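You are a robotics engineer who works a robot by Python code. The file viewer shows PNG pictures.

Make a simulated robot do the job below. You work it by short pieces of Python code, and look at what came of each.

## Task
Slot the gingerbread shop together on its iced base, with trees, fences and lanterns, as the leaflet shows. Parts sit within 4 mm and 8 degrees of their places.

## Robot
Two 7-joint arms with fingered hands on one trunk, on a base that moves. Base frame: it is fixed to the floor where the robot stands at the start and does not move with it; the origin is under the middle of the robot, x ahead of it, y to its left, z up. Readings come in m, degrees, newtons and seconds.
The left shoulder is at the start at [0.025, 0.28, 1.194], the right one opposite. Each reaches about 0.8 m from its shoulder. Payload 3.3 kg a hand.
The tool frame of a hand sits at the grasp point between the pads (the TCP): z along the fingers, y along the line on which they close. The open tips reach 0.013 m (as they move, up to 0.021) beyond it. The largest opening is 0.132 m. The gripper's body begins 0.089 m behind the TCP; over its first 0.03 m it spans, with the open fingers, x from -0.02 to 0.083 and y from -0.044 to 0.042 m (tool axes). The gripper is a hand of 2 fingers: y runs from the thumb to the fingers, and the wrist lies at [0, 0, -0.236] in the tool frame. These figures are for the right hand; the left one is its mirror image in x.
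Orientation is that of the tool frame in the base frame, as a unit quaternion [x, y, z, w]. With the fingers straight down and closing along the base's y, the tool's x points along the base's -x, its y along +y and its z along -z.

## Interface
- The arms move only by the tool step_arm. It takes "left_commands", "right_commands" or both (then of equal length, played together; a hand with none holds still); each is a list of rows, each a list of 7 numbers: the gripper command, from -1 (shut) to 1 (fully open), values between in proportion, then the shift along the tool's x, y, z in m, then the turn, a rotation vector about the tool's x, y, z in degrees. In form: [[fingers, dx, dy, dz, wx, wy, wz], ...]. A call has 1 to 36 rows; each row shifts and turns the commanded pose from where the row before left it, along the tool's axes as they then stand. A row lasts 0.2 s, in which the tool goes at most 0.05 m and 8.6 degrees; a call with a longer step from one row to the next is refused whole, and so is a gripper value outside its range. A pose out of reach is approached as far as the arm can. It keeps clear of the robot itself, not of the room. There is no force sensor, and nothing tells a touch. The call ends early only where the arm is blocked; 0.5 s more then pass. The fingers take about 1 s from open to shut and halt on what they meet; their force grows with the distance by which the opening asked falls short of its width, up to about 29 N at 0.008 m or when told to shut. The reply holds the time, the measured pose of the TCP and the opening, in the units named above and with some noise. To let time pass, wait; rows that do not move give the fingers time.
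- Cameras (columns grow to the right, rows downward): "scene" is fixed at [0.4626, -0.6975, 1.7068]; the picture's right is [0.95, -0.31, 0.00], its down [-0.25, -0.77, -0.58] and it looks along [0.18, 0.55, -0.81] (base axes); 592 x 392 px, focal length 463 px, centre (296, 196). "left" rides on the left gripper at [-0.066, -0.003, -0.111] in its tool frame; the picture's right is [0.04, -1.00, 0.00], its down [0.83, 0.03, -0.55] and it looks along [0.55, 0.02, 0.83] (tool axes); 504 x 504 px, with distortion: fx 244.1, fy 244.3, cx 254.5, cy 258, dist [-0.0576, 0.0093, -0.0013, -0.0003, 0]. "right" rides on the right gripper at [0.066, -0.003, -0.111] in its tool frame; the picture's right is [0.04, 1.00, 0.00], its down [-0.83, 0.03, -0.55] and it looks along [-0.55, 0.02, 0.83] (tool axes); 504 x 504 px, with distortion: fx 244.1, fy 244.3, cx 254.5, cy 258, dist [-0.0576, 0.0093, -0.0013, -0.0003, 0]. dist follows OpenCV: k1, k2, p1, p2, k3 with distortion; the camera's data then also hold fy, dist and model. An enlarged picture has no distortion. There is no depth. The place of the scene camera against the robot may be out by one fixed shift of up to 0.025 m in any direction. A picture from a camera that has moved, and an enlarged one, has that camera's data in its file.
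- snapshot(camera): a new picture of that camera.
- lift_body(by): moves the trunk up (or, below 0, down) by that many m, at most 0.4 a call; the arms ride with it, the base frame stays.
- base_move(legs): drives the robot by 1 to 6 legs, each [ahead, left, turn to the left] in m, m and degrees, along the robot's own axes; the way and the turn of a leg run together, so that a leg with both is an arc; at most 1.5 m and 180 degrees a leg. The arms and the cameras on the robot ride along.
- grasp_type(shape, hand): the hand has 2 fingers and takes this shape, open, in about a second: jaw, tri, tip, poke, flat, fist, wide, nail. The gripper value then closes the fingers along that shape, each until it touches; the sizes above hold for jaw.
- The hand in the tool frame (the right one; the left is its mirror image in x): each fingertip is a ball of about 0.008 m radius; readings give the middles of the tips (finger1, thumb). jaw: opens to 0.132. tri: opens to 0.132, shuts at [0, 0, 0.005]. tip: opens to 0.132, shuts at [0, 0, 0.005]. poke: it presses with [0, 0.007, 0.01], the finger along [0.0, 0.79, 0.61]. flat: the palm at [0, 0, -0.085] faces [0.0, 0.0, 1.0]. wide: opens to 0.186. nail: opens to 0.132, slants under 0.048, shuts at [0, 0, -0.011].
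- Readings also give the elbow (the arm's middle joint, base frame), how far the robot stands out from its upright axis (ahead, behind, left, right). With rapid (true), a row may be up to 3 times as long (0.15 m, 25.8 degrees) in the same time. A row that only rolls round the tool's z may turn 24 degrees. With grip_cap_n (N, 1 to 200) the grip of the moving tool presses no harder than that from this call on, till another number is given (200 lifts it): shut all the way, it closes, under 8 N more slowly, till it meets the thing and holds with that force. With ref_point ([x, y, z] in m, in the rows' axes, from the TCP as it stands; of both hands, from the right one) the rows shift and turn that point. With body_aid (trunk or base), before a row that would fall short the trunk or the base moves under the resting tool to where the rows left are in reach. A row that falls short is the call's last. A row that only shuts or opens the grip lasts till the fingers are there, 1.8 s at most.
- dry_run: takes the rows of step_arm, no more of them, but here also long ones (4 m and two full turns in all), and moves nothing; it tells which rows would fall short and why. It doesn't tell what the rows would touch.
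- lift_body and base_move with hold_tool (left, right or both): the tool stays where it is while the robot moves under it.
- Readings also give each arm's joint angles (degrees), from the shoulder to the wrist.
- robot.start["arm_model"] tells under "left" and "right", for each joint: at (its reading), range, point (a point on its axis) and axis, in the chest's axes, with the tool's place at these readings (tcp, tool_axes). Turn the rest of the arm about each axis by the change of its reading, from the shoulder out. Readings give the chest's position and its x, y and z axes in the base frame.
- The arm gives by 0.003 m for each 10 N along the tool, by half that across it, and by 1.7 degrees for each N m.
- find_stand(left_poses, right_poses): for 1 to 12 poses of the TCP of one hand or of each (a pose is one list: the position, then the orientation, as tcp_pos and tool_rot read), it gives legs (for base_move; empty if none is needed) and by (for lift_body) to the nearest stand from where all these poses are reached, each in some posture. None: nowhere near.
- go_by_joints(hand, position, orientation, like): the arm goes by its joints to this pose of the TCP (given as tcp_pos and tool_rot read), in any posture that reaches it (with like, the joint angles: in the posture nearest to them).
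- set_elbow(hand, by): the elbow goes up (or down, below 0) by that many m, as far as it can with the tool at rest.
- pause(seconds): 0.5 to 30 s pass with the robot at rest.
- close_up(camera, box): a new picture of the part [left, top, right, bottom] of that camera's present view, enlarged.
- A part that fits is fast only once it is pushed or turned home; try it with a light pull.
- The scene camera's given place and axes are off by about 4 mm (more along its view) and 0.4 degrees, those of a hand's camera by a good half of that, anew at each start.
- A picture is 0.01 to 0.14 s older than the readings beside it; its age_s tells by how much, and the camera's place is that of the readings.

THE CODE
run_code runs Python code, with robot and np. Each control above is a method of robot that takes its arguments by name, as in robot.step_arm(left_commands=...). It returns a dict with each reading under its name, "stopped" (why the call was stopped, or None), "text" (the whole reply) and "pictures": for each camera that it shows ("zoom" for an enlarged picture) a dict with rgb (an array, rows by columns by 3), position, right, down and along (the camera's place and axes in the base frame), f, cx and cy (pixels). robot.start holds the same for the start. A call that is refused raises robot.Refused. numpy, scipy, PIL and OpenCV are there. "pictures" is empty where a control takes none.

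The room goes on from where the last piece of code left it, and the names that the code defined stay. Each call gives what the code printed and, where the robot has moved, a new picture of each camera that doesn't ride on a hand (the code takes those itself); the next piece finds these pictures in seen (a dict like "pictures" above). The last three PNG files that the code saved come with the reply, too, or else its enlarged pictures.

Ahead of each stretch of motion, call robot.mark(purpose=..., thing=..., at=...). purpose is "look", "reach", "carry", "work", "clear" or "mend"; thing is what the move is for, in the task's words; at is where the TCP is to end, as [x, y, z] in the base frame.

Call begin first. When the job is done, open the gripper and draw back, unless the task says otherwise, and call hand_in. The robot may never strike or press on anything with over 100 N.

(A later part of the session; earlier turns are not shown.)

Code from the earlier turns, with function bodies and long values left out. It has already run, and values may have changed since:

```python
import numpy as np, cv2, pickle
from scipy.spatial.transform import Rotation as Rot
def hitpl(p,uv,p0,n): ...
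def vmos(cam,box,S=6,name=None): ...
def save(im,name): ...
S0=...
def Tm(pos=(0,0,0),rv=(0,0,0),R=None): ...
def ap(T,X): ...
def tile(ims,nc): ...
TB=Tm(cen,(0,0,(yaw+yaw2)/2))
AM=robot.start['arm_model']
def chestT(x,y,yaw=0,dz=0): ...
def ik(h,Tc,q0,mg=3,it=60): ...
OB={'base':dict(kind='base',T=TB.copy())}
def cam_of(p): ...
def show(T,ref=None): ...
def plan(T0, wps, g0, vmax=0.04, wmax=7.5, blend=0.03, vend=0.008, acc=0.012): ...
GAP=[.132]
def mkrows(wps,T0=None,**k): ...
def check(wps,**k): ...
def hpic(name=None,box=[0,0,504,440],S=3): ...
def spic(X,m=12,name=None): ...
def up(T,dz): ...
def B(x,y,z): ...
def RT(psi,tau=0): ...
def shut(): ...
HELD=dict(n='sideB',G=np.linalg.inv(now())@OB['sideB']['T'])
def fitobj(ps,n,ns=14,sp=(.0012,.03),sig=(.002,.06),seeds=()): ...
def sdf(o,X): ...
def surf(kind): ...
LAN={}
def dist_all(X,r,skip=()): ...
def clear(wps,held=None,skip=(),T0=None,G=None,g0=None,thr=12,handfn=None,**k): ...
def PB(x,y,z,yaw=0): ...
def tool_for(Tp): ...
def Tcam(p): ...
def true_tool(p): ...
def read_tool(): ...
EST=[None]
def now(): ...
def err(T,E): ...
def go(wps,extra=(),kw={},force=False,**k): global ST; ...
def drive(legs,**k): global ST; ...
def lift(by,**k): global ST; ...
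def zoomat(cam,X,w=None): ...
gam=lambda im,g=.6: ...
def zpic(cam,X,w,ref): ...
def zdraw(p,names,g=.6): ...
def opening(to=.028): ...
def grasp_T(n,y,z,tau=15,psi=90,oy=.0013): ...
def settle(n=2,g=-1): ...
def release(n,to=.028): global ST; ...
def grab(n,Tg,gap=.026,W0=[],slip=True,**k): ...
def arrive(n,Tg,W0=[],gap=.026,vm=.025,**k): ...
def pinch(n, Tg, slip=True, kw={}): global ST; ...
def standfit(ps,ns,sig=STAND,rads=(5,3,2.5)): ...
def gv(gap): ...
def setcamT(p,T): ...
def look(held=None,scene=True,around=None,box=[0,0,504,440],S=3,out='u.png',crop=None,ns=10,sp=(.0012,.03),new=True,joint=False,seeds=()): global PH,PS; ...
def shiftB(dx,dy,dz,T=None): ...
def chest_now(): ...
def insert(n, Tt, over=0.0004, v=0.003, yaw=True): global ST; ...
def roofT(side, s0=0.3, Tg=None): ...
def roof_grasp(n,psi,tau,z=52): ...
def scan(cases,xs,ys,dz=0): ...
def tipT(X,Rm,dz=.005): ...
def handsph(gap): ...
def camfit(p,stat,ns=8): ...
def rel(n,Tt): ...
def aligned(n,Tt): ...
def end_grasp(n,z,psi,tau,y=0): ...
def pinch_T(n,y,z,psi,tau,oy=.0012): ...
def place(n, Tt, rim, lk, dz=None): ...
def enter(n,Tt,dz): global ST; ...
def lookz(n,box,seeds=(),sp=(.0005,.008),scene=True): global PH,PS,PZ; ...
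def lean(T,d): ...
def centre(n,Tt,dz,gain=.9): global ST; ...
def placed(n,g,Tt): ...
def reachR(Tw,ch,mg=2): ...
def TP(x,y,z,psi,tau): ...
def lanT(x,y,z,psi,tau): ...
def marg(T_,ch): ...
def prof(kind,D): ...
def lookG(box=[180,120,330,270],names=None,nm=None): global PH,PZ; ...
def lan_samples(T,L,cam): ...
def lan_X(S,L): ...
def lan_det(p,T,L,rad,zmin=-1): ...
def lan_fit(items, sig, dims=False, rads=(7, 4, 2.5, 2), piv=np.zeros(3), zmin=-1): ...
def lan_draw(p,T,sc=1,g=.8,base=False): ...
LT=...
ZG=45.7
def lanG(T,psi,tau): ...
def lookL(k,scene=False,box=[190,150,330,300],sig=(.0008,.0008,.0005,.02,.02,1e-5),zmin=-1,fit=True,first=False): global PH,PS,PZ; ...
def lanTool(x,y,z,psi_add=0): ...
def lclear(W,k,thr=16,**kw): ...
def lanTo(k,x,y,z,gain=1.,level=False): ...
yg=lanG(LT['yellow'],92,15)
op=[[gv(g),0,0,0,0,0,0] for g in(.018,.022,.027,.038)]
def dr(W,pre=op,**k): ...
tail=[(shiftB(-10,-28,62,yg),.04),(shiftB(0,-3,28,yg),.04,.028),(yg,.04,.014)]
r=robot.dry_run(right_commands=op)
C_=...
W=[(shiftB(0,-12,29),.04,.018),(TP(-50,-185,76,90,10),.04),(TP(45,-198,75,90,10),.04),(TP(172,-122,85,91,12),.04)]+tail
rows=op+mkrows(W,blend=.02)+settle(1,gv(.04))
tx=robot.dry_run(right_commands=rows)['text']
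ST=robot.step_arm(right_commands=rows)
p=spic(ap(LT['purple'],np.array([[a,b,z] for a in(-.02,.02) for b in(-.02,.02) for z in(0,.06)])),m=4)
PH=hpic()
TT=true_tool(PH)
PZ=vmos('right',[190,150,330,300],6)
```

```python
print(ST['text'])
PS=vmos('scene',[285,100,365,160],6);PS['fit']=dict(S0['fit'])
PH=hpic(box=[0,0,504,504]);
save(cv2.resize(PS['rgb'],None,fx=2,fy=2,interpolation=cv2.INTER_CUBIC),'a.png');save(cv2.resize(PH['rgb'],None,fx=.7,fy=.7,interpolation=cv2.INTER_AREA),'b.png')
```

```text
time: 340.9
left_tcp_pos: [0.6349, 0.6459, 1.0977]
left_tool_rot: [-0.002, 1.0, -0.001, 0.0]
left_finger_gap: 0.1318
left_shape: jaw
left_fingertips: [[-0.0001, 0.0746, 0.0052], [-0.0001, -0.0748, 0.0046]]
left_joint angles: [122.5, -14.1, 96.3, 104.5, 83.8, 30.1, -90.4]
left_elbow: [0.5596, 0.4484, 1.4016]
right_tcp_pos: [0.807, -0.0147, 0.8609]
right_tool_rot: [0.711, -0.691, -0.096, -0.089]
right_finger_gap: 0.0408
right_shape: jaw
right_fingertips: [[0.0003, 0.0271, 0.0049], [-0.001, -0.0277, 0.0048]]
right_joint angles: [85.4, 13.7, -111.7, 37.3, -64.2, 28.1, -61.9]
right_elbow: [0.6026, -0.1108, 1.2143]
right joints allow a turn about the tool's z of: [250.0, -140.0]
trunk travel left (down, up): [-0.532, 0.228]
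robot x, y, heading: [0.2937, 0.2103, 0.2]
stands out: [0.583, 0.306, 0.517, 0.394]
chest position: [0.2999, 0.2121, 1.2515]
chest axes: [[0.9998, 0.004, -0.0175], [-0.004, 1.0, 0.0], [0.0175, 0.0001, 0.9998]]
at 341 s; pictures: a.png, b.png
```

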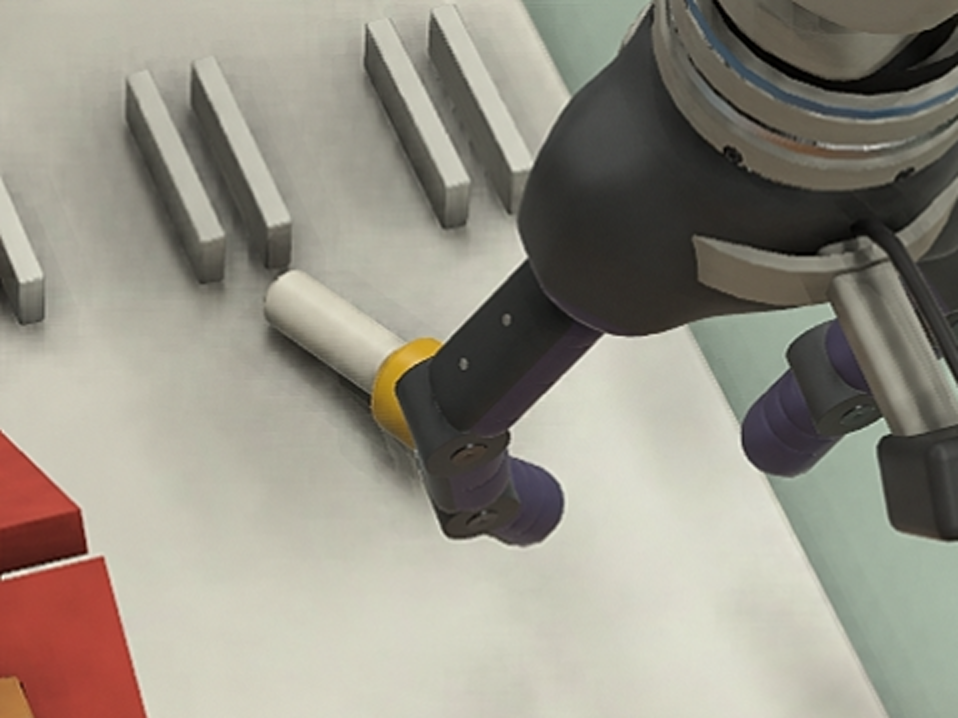

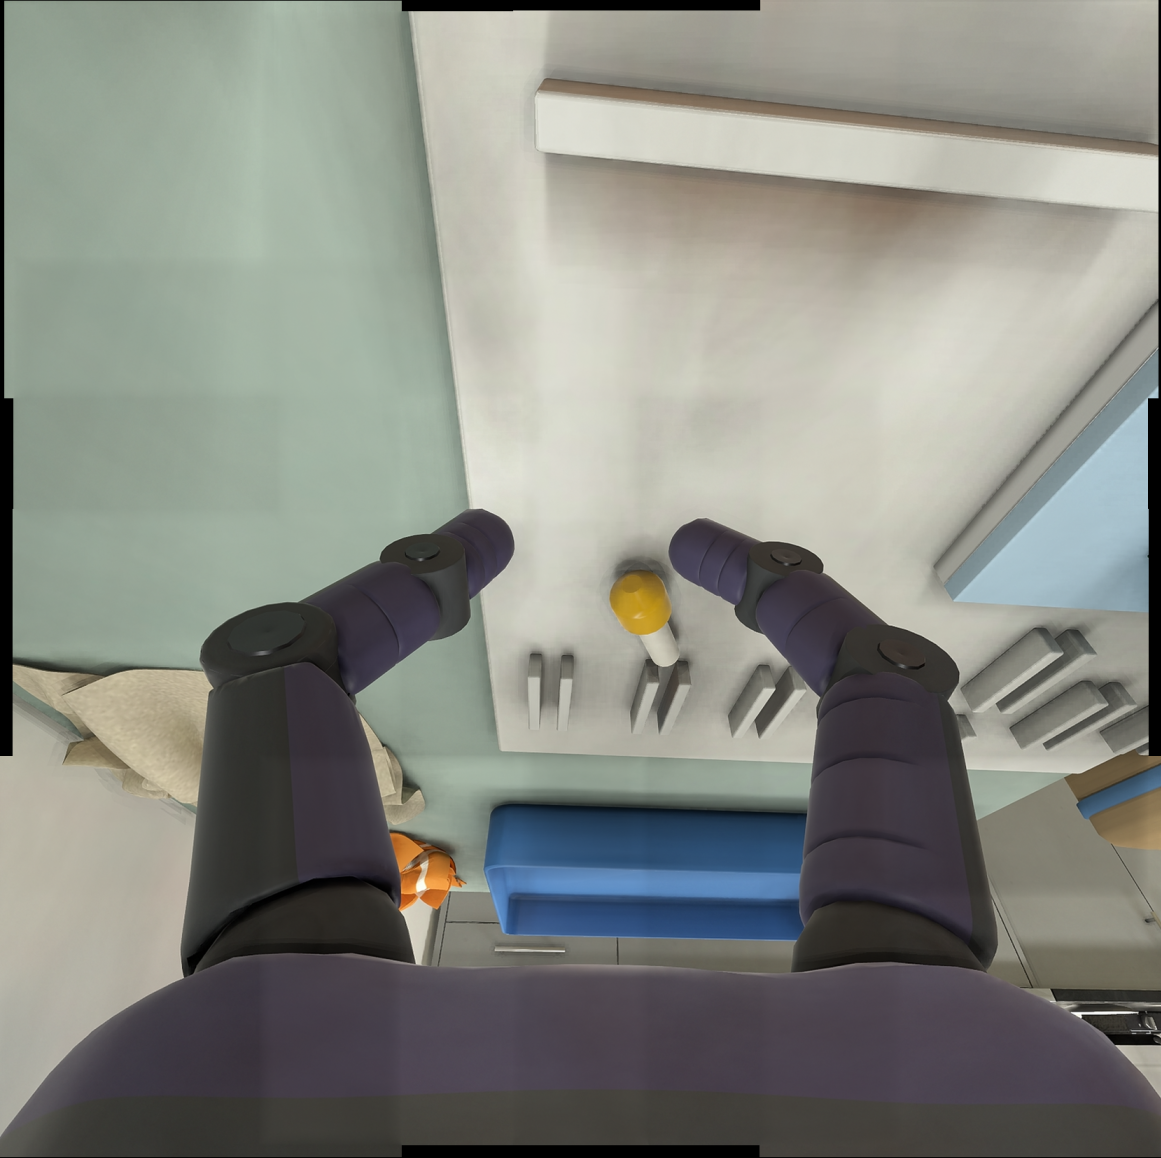

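```python
PH.pop('fit',None);EST[0]=yg.copy();camfit(PH,list(OB));TT=true_tool(PH);print('tool vs plan',err(TT,yg),'read',err(read_tool(),yg))
PZ=vmos('right',[235,220,335,320],6);PZ['fit']=PH['fit']
iB=np.linalg.inv(TB)
def hitB(p,uv,z):
    c=cam_of(p);return ap(iB,hitpl(c,uv,B(0,0,z),TB[:3,2]))*1000
print('scene stem end',hitB(PS,(283/2,300/2),-11),'head bottom',hitB(PS,(418/2,385/2),-7))
print('hand top disc',hitB(PH,(636/.7,585/.7),-7),'stem end',hitB(PH,(664/.7,652/.7),-11))
save(PZ['rgb'],'a.png')
```

```text
cam n 23 med 0.06 scores [22, 21, 21, 21] of 25 sd [2.   1.58 1.47]
tool vs plan [-2.6 -1.1 -0.7] [ 0.01  0.11 -0.06] read [-0.7  0.2 -1.6] [-0.08  0.3  -0.04]
scene stem end [201.08992974 207.77114566 -11.        ] head bottom [219.13352354 172.38512519  -7.        ]
hand top disc [221.48769769 158.37884879  -7.        ] stem end [201.07816034 207.41183602 -11.        ]
at 341 s; pictures: a.png
```

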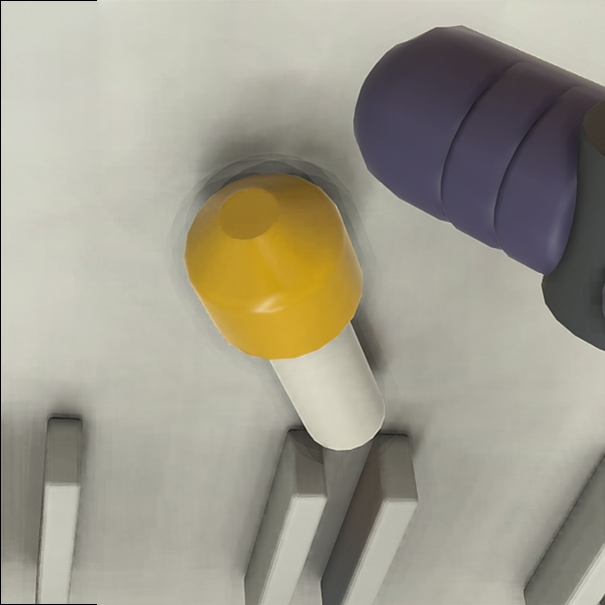

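```python
PH.pop('fit',None);PZ.pop('fit',None);cam_of(PH);PZ['fit']=PH['fit']
def lanT2(b,t):
    b=np.array(b,float);z=np.array(t,float)-b;z/=np.linalg.norm(z);y=np.cross(z,[0,0,1.]);y/=np.linalg.norm(y);x=np.cross(y,z)
    return TB@Tm(b/1000,R=np.c_[x,y,z])
best=[]
for zb,zt in[(-11,-4.5),(-6.7,-6.7)]:
    T0=lanT2([*hitB(PS,(283/2,300/2),zb)[:2],zb],[*hitB(PH,(636/.7,585/.7),zt)[:2],zt])
    T=lan_fit({'y':(T0,[PZ,PS])},np.array([.003,.003,.003,.08,.08,1e-5]),rads=(14,9,5,3,2.5),piv=np.array([0,0,.03]))['y']
    print('  bottom',(ap(iB@T,[0,0,0])*1000).round(1),'head',(ap(iB@T,[0,0,.0457])*1000).round(1),'axis',(iB@T)[:3,2].round(3));best.append(T)
save(tile([lan_draw(PZ,best[0]),lan_draw(PS,best[0],2),lan_draw(PZ,best[1]),lan_draw(PS,best[1],2)],2),'a.png')
```

```text
n [101, 76] med 0.47 sd [0.11 0.04 0.17 0.07 0.1  0.  ]
  y 201.9 208.8 -11.2 | 0.06 -83.44 113.76
  bottom [201.9 208.8 -11.2] head [220.3 167.3  -5.9] axis [ 0.401 -0.909  0.114]
 n [53, 79] med 0.72 sd [0.17 0.07 0.18 0.12 0.2  0.  ]
  y 200.3 205.1 -6.7 | -179.90 -89.43 -62.32
  bottom [200.3 205.1  -6.7] head [221.6 164.6  -7.1] axis [ 0.466 -0.885 -0.01 ]
at 341 s; pictures: a.png
```

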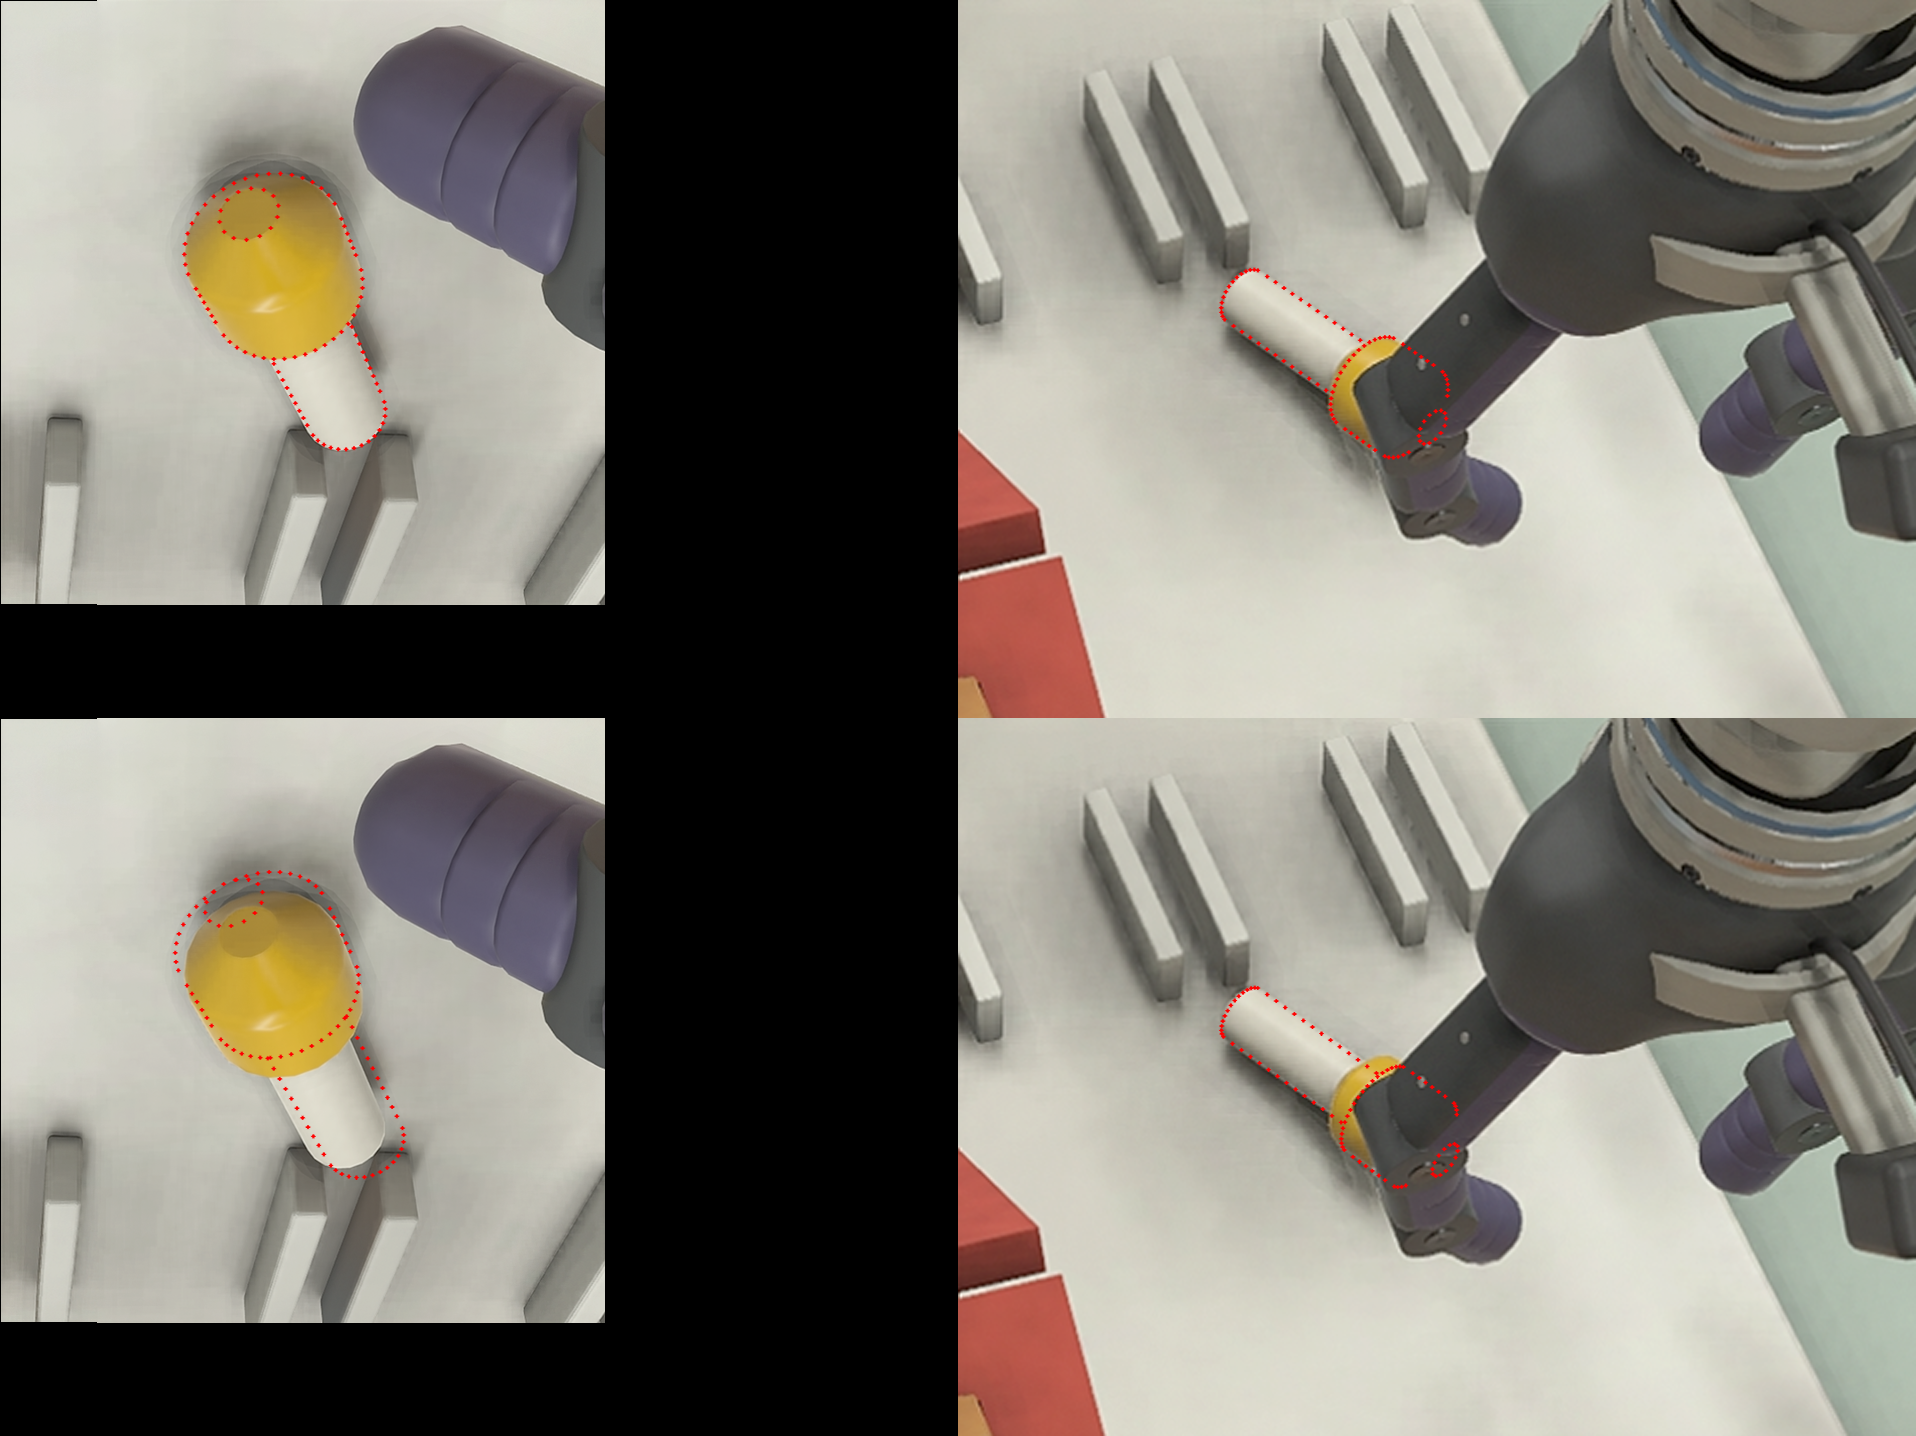

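```python
LT['yellow']=best[0];TY=best[0]
ax=(iB@TY)[:3,2];PSY=np.degrees(np.arctan2(-ax[1],-ax[0]))%360;print(PSY)
def margs(T_,ch,seeds):
    Tc=np.linalg.inv(ch)@T_;b=(None,9)
    for mg in(16,10,6,3):
        for s in seeds:
            q,e=ik('right',Tc,s,mg=mg)
            if e<4e-4:return mg,np.round(q).astype(int).tolist()
            if e<b[1]:b=(q,e)
    return -int(b[1]*1000)-1,np.round(b[0]).astype(int).tolist()
sd=[ST['right_joint angles'],[100,20,-130,50,-60,50,-90],[80,10,-90,40,-70,30,-80]]
for x,y,dz in[(.294,.21,.06),(.294,.21,0),(.294,.21,-.05),(.294,.28,0),(.294,.14,0)]:
    ch=chestT(x,y,0,dz);print(x,y,dz)
    for al in(5,15,22,30,38):
        print('   ',al,margs(lanG(TY,PSY,al),ch,sd))
```

```text
113.82636624778591
0.294 0.21 0.06
    5 (16, [84, -1, -121, 36, -63, 25, -69])
    15 (16, [82, -1, -128, 27, -57, 42, -73])
    22 (10, [80, -1, -137, 21, -47, 57, -68])
    30 (-1, [77, 2, -144, 18, -25, 70, -53])
    38 (-9, [72, 5, -144, 12, -6, 77, -40])
0.294 0.21 0
    5 (16, [93, 4, -117, 48, -68, 23, -65])
    15 (16, [91, 5, -118, 40, -66, 35, -73])
    22 (16, [89, 4, -124, 32, -62, 48, -76])
    30 (10, [86, 3, -134, 25, -51, 66, -72])
    38 (6, [81, 4, -141, 16, -32, 80, -59])
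0.294 0.21 -0.05
    5 (16, [101, 5, -120, 55, -68, 29, -60])
    15 (16, [98, 8, -118, 48, -68, 37, -69])
    22 (16, [96, 7, -120, 39, -68, 47, -75])
    30 (16, [93, 6, -129, 30, -61, 63, -77])
    38 (10, [90, 6, -137, 24, -48, 78, -70])
0.294 0.28 0
    5 (16, [94, 15, -116, 54, -68, 21, -71])
    15 (16, [91, 14, -119, 43, -66, 36, -80])
    22 (16, [90, 11, -129, 32, -62, 53, -83])
    30 (6, [86, 9, -141, 23, -47, 73, -75])
    38 (-3, [82, 13, -144, 20, -23, 83, -57])
0.294 0.14 0
    5 (10, [90, -12, -124, 30, -68, 32, -65])
    15 (16, [90, -7, -126, 32, -60, 43, -64])
    22 (16, [88, -7, -129, 25, -57, 53, -66])
    30 (10, [85, -5, -134, 21, -46, 65, -62])
    38 (6, [80, -3, -139, 15, -29, 76, -50])
at 341 s; pictures: none, as the robot has not moved
```

```python
def placeY(al,dl,z=-7.2):
    # hand comes from the robot's side, turned dl degrees toward the left
    return lanG(PB(-79.8,124.8,z),180-dl,-(83.45-al))
for al in(18,28):
    g=lanG(TY,PSY,al);G=np.linalg.inv(g)@TY
    for dl in(0,15,30,45):
        T_=placeY(al,dl);out=[]
        for gap in(.021,.036):
            c,r=handsph(gap);dd=dist_all(ap(T_,c),r,('yellow',));out.append({k_:round(v,1) for k_,v in dd.items() if v<22})
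        print(al,dl,'axis',(iB@T_@G)[:3,2].round(3),out)
sd2=[[100,20,-120,100,-20,0,-90],[80,30,-90,100,0,20,-60],[60,30,-60,100,20,20,-30]]
for x,y in[(.1,.21),(.0,.21),(-.08,.21),(.05,.32),(-.03,.32)]:
    for dz in(.06,0):
        ch=chestT(x,y,0,dz);print(x,y,dz,[(dl,margs(placeY(20,dl),ch,sd2)) for dl in(15,35)])
```

```text
18 0 axis [-0. -0.  1.] [{'fenA': np.float64(9.2)}, {'fenA': np.float64(5.8)}]
18 15 axis [-0.  0.  1.] [{'fenA': np.float64(12.3)}, {'fenA': np.float64(7.2)}]
18 30 axis [-0.  0.  1.] [{'fenA': np.float64(13.7)}, {'fenA': np.float64(9.1)}]
18 45 axis [-0.  0.  1.] [{'fenA': np.float64(16.1)}, {'fenA': np.float64(13.1)}]
28 0 axis [-0. -0.  1.] [{'fenA': np.float64(11.1)}, {'fenA': np.float64(6.9)}]
28 15 axis [-0.  0.  1.] [{'fenA': np.float64(12.3)}, {'fenA': np.float64(7.2)}]
28 30 axis [-0.  0.  1.] [{'fenA': np.float64(13.7)}, {'fenA': np.float64(9.1)}]
28 45 axis [-0.  0.  1.] [{'fenA': np.float64(16.1)}, {'fenA': np.float64(13.1)}]
0.1 0.21 0.06 [(15, (16, [-17, -4, -41, 114, 60, -21, 70])), (35, (3, [-9, -20, -41, 97, 78, -8, 73]))]
0.1 0.21 0 [(15, (10, [-18, -10, -41, 127, 65, -24, 52])), (35, (-11, [-10, -20, -45, 112, 81, -9, 59]))]
0.0 0.21 0.06 [(15, (16, [60, 19, -100, 96, -68, -95, -94])), (35, (3, [12, -20, -36, 75, 78, -19, 81]))]
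0.0 0.21 0 [(15, (16, [57, 28, -88, 112, -43, -99, -131])), (35, (-11, [12, -20, -37, 91, 81, -21, 67]))]
-0.08 0.21 0.06 [(15, (16, [80, 5, -129, 79, -53, -68, -86])), (35, (16, [68, -5, -104, 49, -68, -74, -88]))]
-0.08 0.21 0 [(15, (16, [80, 14, -110, 89, -68, -74, -89])), (35, (3, [88, -18, -140, 61, -81, -34, -50]))]
0.05 0.32 0.06 [(15, (16, [76, 33, -131, 115, -47, -95, -90])), (35, (10, [-5, -11, -23, 105, 63, -22, 71]))]
0.05 0.32 0 [(15, (16, [73, 46, -113, 128, -45, -96, -111])), (35, (10, [-1, -13, -26, 116, 74, -26, 54]))]
-0.03 0.32 0.06 [(15, (16, [0, 1, -12, 102, 30, -35, 85])), (35, (16, [57, 24, -86, 85, -68, -94, -97]))]
-0.03 0.32 0 [(15, (16, [90, 33, -128, 111, -51, -78, -92])), (35, (10, [14, -13, -21, 98, 70, -30, 62]))]
at 341 s; pictures: none, as the robot has not moved
```

```python
LAN.pop('yellow',None)
AL=20
yg2=lanG(TY,PSY,AL);print(show(yg2))
W=[(shiftB(4,-9,30,yg2),.044,.012),(up(yg2,.0012),.042,.006)]
# clearance to the lying lantern
Ts,gs=plan(now(),W,.04,blend=.008,vend=.003)
Pl=ap(TY,np.array([[0,0,z/1000] for z in(3,10,17,24,31,42,46,50)]));rl=np.array([6.4]*5+[11]*3)
print([round(float((np.linalg.norm(ap(T_,handsph(g)[0])[:,None]-Pl[None],axis=2)*1000-handsph(g)[1][:,None]-rl[None]).min()),1) for T_,g in zip(Ts,gs)])
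clear(W,thr=20,blend=.008,vend=.003);check(W,blend=.008,vend=.003)
robot.mark(purpose='mend',thing='yellow lantern',at=[float(v) for v in yg2[:3,3]])
go(W,extra=settle(1,gv(.042)),blend=.008,vend=.003)
def handpics(box=[190,150,330,300]):
    global PH,PZ
    PH=hpic();cam_of(PH);PZ=vmos('right',box,6);PZ['fit']=PH['fit']
handpics()
PS=vmos('scene',[285,100,365,160],6);PS['fit']=dict(S0['fit'])
save(tile([lan_draw(PZ,TY),lan_draw(PS,TY,2)],2),'a.png')
print(ST['right_fingertips'])
```

```text
220.5 165.5 -1.2 | 180.00 20.00 -66.17
[44.4, 41.3, 38.4, 35.6, 33.0, 30.7, 28.6, 26.8, 25.3, 23.6, 21.3, 17.8, 14.5, 12.0, 10.4, 9.5]
 clear(16 rows): hand-tray 3.8@16
16 rows: every row is in reach
go t 344.6 rows 17 miss [ 0.3 -0.8 -1.1] [-0.3   0.14  0.09] gap 0.0413 q [81, 1, -133, 26, -51, 51, -70] 
[[0.0, 0.0293, 0.0046], [0.0001, -0.0302, 0.0051]]
at 345 s; pictures: scene, a.png
```

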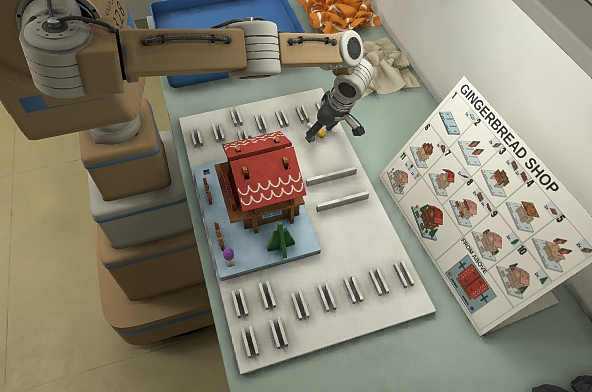

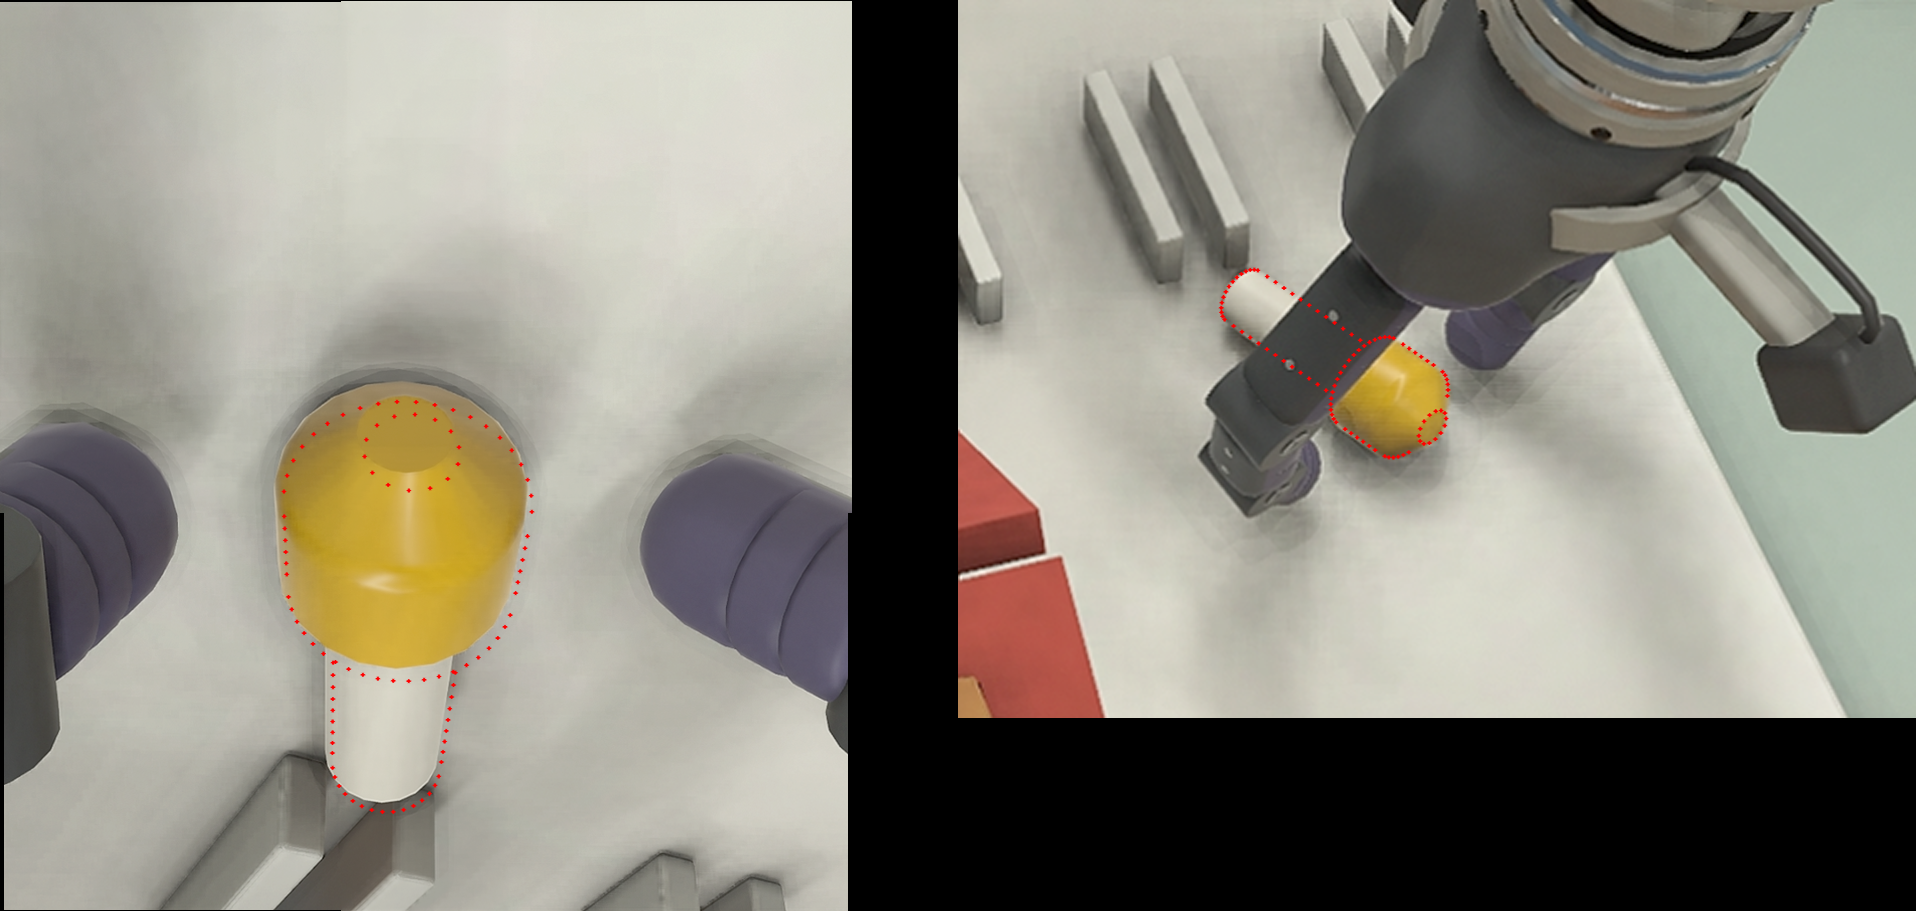

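```python
Th_=lan_fit({'y':(TY,[PZ])},np.array([.002,.002,.002,.01,.01,1e-5]),rads=(22,14,8,4,2.5),piv=np.array([0,0,.0457]))['y']
TT=true_tool(PH);G_=np.linalg.inv(TT)@Th_
print('head in tool',(ap(G_,[0,0,ZG/1000])*1000).round(1),'axis',G_[:3,2].round(3))
print('by reading',(ap(np.linalg.inv(TT)@TY,[0,0,ZG/1000])*1000).round(1))
save(lan_draw(PZ,Th_),'a.png')
```

```text
n [100] med 0.59 sd [0.1  0.02 0.15 0.06 0.08 0.  ]
  y 203.4 207.0 -11.0 | 0.11 -83.36 113.77
head in tool [ 1.3 -1.2  4.5] axis [ 0.895  0.001 -0.445]
by reading [-0.8 -0.6  5.4]
at 345 s; pictures: a.png
```

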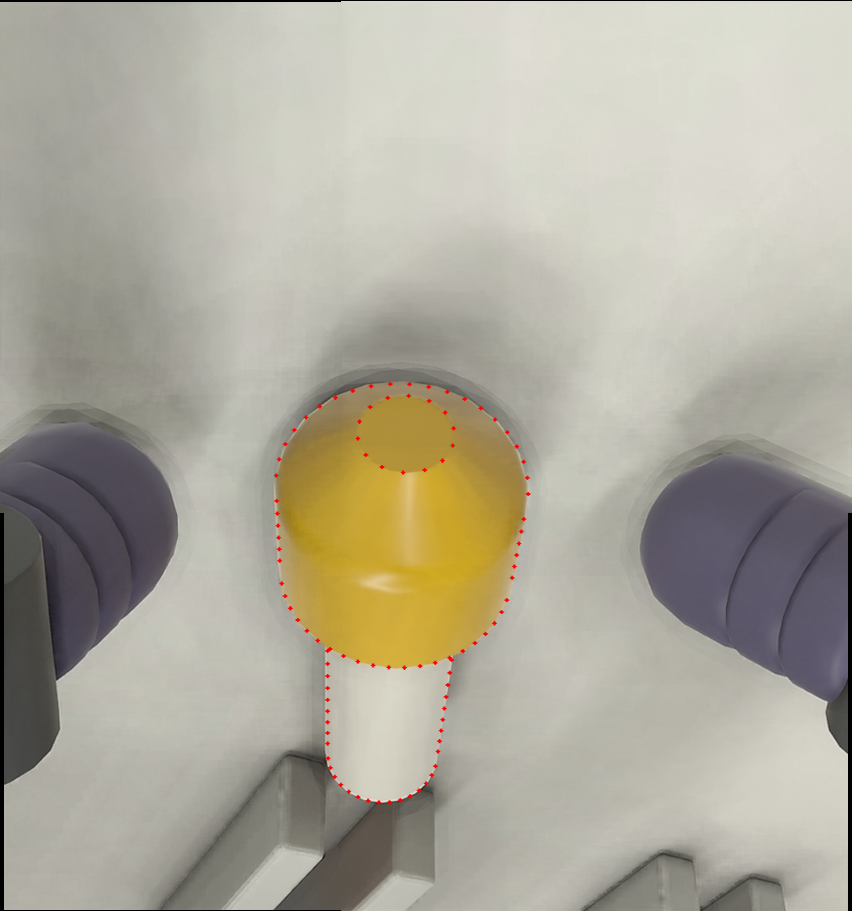

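```python
EST[0]=TT
d=[.0007,-.0004,.0012]
rows=[[gv(.034),*d,0,0,0]]+[[gv(g),0,0,0,0,0,0] for g in(.028,.0245,.021,.0175)]+shut()
ST=robot.step_arm(right_commands=rows);EST[0]=now()@Tm(d);GAP[0]=0
print(ST['right_finger_gap'],ST['right_fingertips'],ST['stopped'])
handpics();TT=true_tool(PH);print('read vs plan',err(TT,now()))
Th_=lan_fit({'y':(TT@np.linalg.inv(now())@Th_,[PZ])},np.array([.002,.002,.002,.03,.03,1e-5]),rads=(22,14,8,4,2.5),piv=np.array([0,0,.0457]))['y']
G_=np.linalg.inv(TT)@Th_;HELD.update(n=None,G=G_);EST[0]=TT
print('head in tool',(ap(G_,[0,0,ZG/1000])*1000).round(1),'axis',G_[:3,2].round(3))
save(lan_draw(PZ,Th_),'a.png')
```

```text
0.023 [[-0.0002, 0.0154, 0.0032], [-0.0005, -0.0161, 0.0031]] None
read vs plan [-0.5  1.7 -1.1] [ 0.03  0.05 -0.04]
 n [97] med 0.70 sd [0.11 0.02 0.16 0.06 0.08 0.  ]
  y 202.5 208.6 -12.1 | 0.31 -83.60 113.39
head in tool [ 0.6 -0.3  3.3] axis [ 0.897  0.004 -0.442]
at 346 s; pictures: scene, a.png
```

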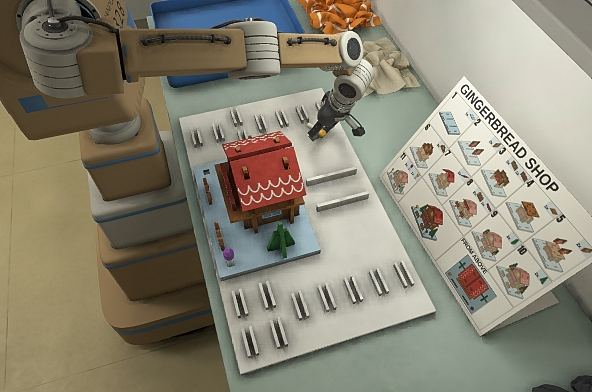

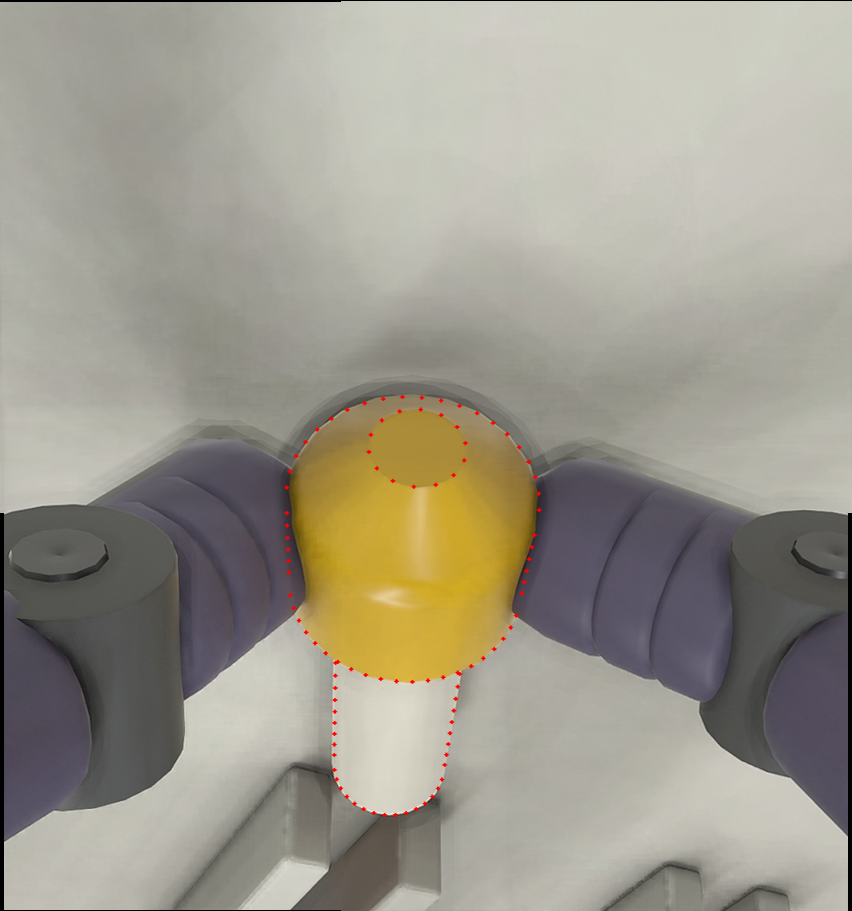

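```python
G_=HELD['G'].copy();LT['yellow']=now()@G_
def upright(x,y,z,dl):
    # tool pose that holds the lantern upright with its foot at x,y,z; hand from the robot's side, dl toward the left
    R0=RT(180-dl,-63.6);a=R0@G_[:3,2];Rm=Rot.align_vectors([TB[:3,2]],[a])[0].as_matrix()@R0
    return Tm(B(x,y,z)-Rm@HELD['G'][:3,3],R=Rm)
def simq(W,q0=None,ch=None,T0=None,**k):
    ch=chest_now() if ch is None else ch;q=np.array(ST['right_joint angles'] if q0 is None else q0,float);Ts,_=plan(now() if T0 is None else T0,W,0,**k);out=[]
    for T_ in Ts:
        q,e=ik('right',np.linalg.inv(ch)@T_,q,mg=2);out.append((np.round(q).astype(int).tolist(),round(e*1000,1)))
    return out
for sx,sy,dl in[(0.0,.21,0),(0.0,.21,10),(0.0,.28,15),(-.04,.25,10),(.04,.25,5)]:
    dx,dy=(.294-sx)*1000,(.21-sy)*1000
    Pre=upright(-79.8+dx,175+dy,135,dl)
    W=[(shiftB(0,-3,45),0,.02),(shiftB(-5,0,110,TP(220,167,0,135,-15)),0),(Pre,0),(upright(-79.8+dx,124.8+dy,40,dl),0),(upright(-79.8+dx,124.8+dy,-9,dl),0)]
    print(sx,sy,dl,dr(W,pre=[],blend=.02,wmax=8),simq(W,blend=.02)[-1])
```

```text
0.0 0.21 0 (22, 'right hand would fall short: row 18, 19, 20 (row 18: joint 3, 5 at its end (1 is at the shoulder); short by 0.024 m and 0.0 degrees; another posture o') ([85, 7, -145, 104, -51, -81, -75], np.float64(3.0))
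0.0 0.21 10 (21, "right hand would fall short: row 16, 19 (row 16: the arm would meet the robot's body; short by 0.003 m and 5.0 degrees; another posture of the arm rea") ([82, -5, -145, 95, -82, -68, -38], np.float64(7.1))
0.0 0.28 15 (21, 'right hand would fall short: row 16, 17, 18, 19, 20 (row 16: joint 3, 5 at its end (1 is at the shoulder); short by 0.003 m and 2.0 degrees; another p') ([82, 5, -145, 98, -82, -72, -38], np.float64(5.6))
-0.04 0.25 10 (21, 'every row is in reach') ([86, 8, -145, 95, -52, -72, -71], np.float64(0.0))
0.04 0.25 5 (21, "right hand would fall short: row 15, 16, 17, 18, 19, 20, 21 (row 15: the arm would meet the robot's body; short by 0.004 m and 2.0 degrees; another po") ([70, 23, -123, 109, -78, -95, -69], np.float64(0.0))
at 346 s; pictures: scene
```

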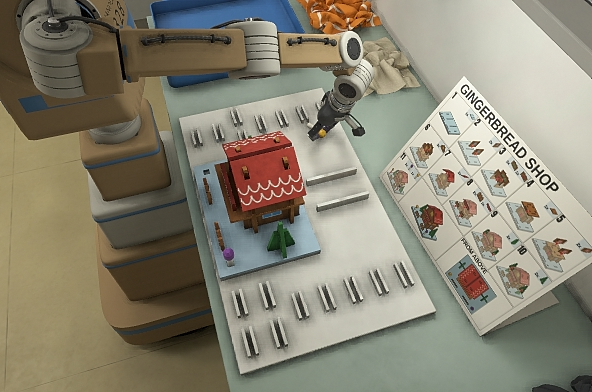

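```python
rg=np.array(AM['right']['range'],float)
def trial(sx,sy,dl,dz=0,py=175,pz=135):
    dx,dy=(.294-sx)*1000,(.21-sy)*1000
    Pre=upright(-79.8+dx,py+dy,pz+dz,dl)
    W=[(shiftB(0,-3,45),0,.02),(shiftB(-5,0,110,TP(220,167,0,135,-15)),0),(Pre,0),(upright(-79.8+dx,124.8+dy,40+dz,dl),0),(upright(-79.8+dx,124.8+dy,-12+dz,dl),0)]
    s=simq(W,blend=.02);m=min(min((np.array(q)-rg[:,0]).min(),(rg[:,1]-np.array(q)).min()) for q,e in s)
    print(sx,sy,dl,dz,dr(W,pre=[],blend=.02,wmax=8)[1][:95],s[-1][0],'min margin',m)
for sx,sy,dl,dz in[(-.04,.25,0,0),(-.04,.30,5,0),(-.04,.30,15,0),(-.08,.25,5,0),(-.08,.30,10,0),(-.08,.35,15,0),(-.11,.3,10,0),(-.04,.25,5,100),(-.08,.28,10,100)]:trial(sx,sy,dl,dz)
```

```text
-0.04 0.25 0 0 every row is in reach [77, 30, -145, 98, 40, -65, -170] min margin 2.0
-0.04 0.3 5 0 every row is in reach [76, 35, -145, 98, 41, -65, -169] min margin 2.0
-0.04 0.3 15 0 every row is in reach [86, 15, -145, 95, -47, -73, -76] min margin 2.0
-0.08 0.25 5 0 every row is in reach [84, 20, -145, 91, 1, -66, -128] min margin 2.0
-0.08 0.3 10 0 every row is in reach [84, 26, -145, 91, 2, -66, -129] min margin 2.0
-0.08 0.35 15 0 every row is in reach [84, 30, -145, 90, 1, -65, -127] min margin 2.0
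-0.11 0.3 10 0 every row is in reach [84, 22, -145, 83, -4, -60, -122] min margin 2.0
-0.04 0.25 5 100 every row is in reach [104, 12, -144, 114, -58, -69, -68] min margin 3.0
-0.08 0.28 10 100 every row is in reach [104, 17, -145, 105, -43, -63, -84] min margin 2.0
at 346 s; pictures: scene
```

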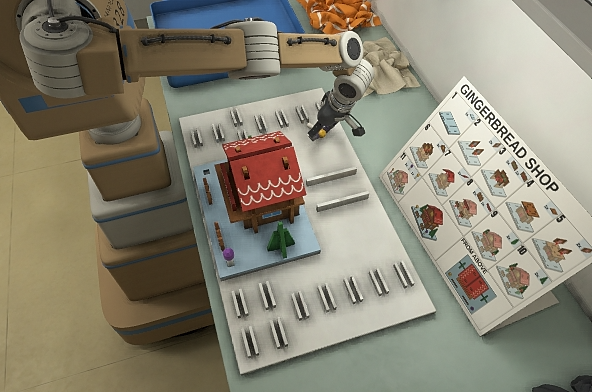

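```python
SX,SY,DL=-.06,.28,10
bx,by,bh=ST['robot x, y, heading'];dx,dy=(bx-SX)*1000,(by-SY)*1000
Pre=upright(-79.8+dx,170+dy,105,DL);print(show(Pre))
W=[(shiftB(0,-3,42),0,.015),(TP(232,150,105,135,-15),0,.035),(Pre,0,.035)]
lclear(W,'yellow',thr=30,blend=.02,wmax=8);print(dr(W,pre=[],blend=.02,wmax=8))
Post=upright(-79.8,170,105,DL)
lclear([(Post,0),(upright(-79.8,126,35,DL),0),(upright(-79.8,124.8,8,DL),0)],'yellow',thr=30,T0=Pre,blend=.015)
trial(SX,SY,DL,0,170,105)
c=cam_of(S0);print('leaflet foot',hitB(S0,(379,179),-27),hitB(S0,(478,337),-27))
```

```text
270.6 100.6 151.6 | 179.52 -63.77 -9.57
 clear(19 rows): hand-tray 3.1@1
(19, 'every row is in reach')
 clear(14 rows): hand-roofA 27.4@5, hand-ttopL 25.4@7, hand-floor 28.2@14, hand-base 9.4@14, hand-fenA 22.1@14, hand-tray 24.6@14
-0.06 0.28 10 0 every row is in reach [85, 22, -145, 95, -7, -72, -119] min margin 2.0
leaflet foot [ 43.9957595  392.07021297 -27.        ] [ 62.49550007 281.30321845 -27.        ]
at 346 s; pictures: scene
```

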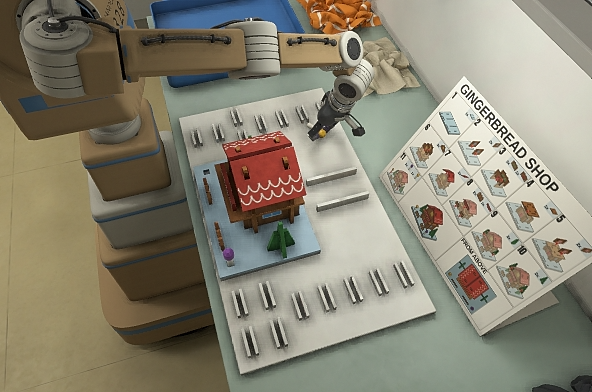

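```python
p=robot.snapshot(camera='scene')['pictures']['scene'];p['cam']='scene';p['fit']=dict(S0['fit'])
a=hitB(p,(379,179),-27);b=hitB(p,(478,337),-27);print(a,b)
# top corners: same height, top edge parallel to the foot edge, side edges square to it
e=(b-a)/np.linalg.norm(b-a)
for z in(100,150,200,250):
    t=hitB(p,(465,77),z);print(z,t.round(0),'along',round(float((t-a)@e),1))
```

```text
[311.52083852   3.21594782 -27.        ] [ 340.13076219 -407.06885292  -27.        ]
100 [583. 147. 100.] along -124.8
150 [538.  99. 150.] along -80.2
200 [494.  52. 200.] along -35.6
250 [449.   4. 250.] along 9.0
at 346 s; pictures: none, as the robot has not moved
```

```python
robot.mark(purpose='mend',thing='yellow lantern',at=[float(v) for v in upright(-79.8,124.8,-7.2,DL)[:3,3]])
go(W,extra=settle(1),blend=.02,wmax=7.5)
handpics();TT=true_tool(PH)
Th_=lan_fit({'y':(TT@HELD['G'],[PZ])},np.array([.001,.001,.001,.03,.03,1e-5]),rads=(14,8,4,2.5),piv=np.array([0,0,.0457]))['y']
Gn=np.linalg.inv(TT)@Th_;print('head in tool',(ap(Gn,[0,0,ZG/1000])*1000).round(1),'axis',Gn[:3,2].round(3))
save(lan_draw(PZ,Th_),'a.png')
```

```text
go t 351.5 rows 21 miss [ 1.2 -2.   0.8] [ 0.03  0.08 -0.04] gap 0.0222 q [103, 7, -137, 108, -72, -60, -57] 
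 n [96] med 0.40 sd [0.1  0.02 0.15 0.04 0.08 0.  ]
  y 276.2 98.0 105.5 | -0.17 0.32 170.19
head in tool [0.7 0.1 4.3] axis [ 0.894  0.006 -0.448]
at 352 s; pictures: scene, a.png
```

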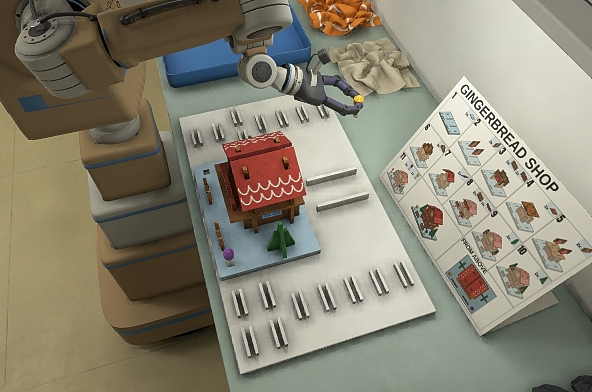

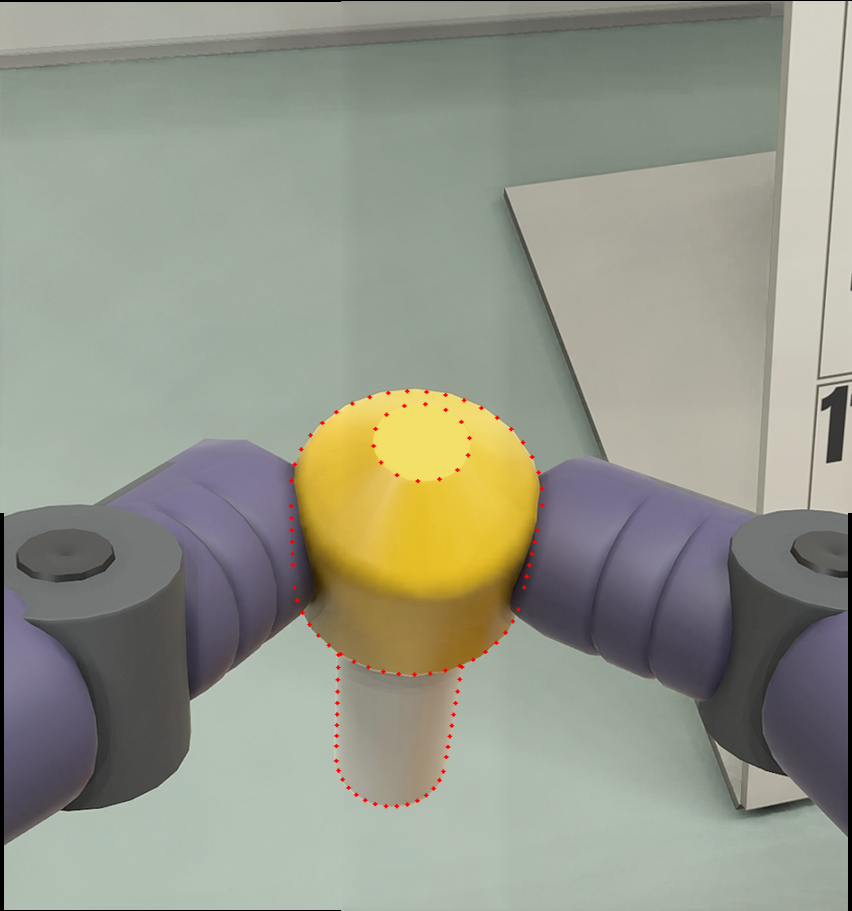

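```python
HELD['G']=Gn;G_=Gn.copy()
Wv=[(upright(-79.8+dx,126+dy,35,DL),0),(upright(-79.8+dx,124.8+dy,-12,DL),0)]
t_=dr(Wv,pre=[],blend=.015,vmax=.02);print(t_)
assert 'every row' in t_[1]
drive([[SX-bx,SY-by,0]])
print(ST['text'].split('\n')[-6:])
lookL('yellow',scene=1,box=[190,150,330,320],sig=(.001,.001,.001,.02,.02,1e-5))
```

```text
(8, 'every row is in reach')
base [-0.0611, 0.2794, 0.3] None tool -83.5 165.1 152.3 | 179.69 -63.72 -9.72
['right_elbow: [0.2487, -0.0158, 1.2962]', 'trunk travel left (down, up): [-0.535, 0.226]', 'robot x, y, heading: [-0.0611, 0.2794, 0.3]', 'stands out: [0.56, 0.312, 0.518, 0.364]', 'chest position: [-0.0551, 0.2813, 1.2523]', 'chest axes: [[0.9999, 0.0053, -0.0165], [-0.0053, 1.0, -0.0005], [0.0165, 0.0006, 0.9999]]']
 cam n 1530 med 0.43 scores [1208, 1204] of 2145 sd [0.08 0.12 0.11]
 tool -83.8 165.4 152.2 | 179.54 -63.54 -9.62 vs plan [-0.3  0.3 -0.1] [-0.04  0.19 -0.04]
 n [97] med 0.39 sd [0.1  0.02 0.15 0.04 0.08 0.  ]
  yellow -79.4 164.8 105.2 | -0.24 0.17 170.20
 slip -0.1 -0.0 -0.1 | -0.07 -0.00 0.00
at 354 s; pictures: scene, a.png
```

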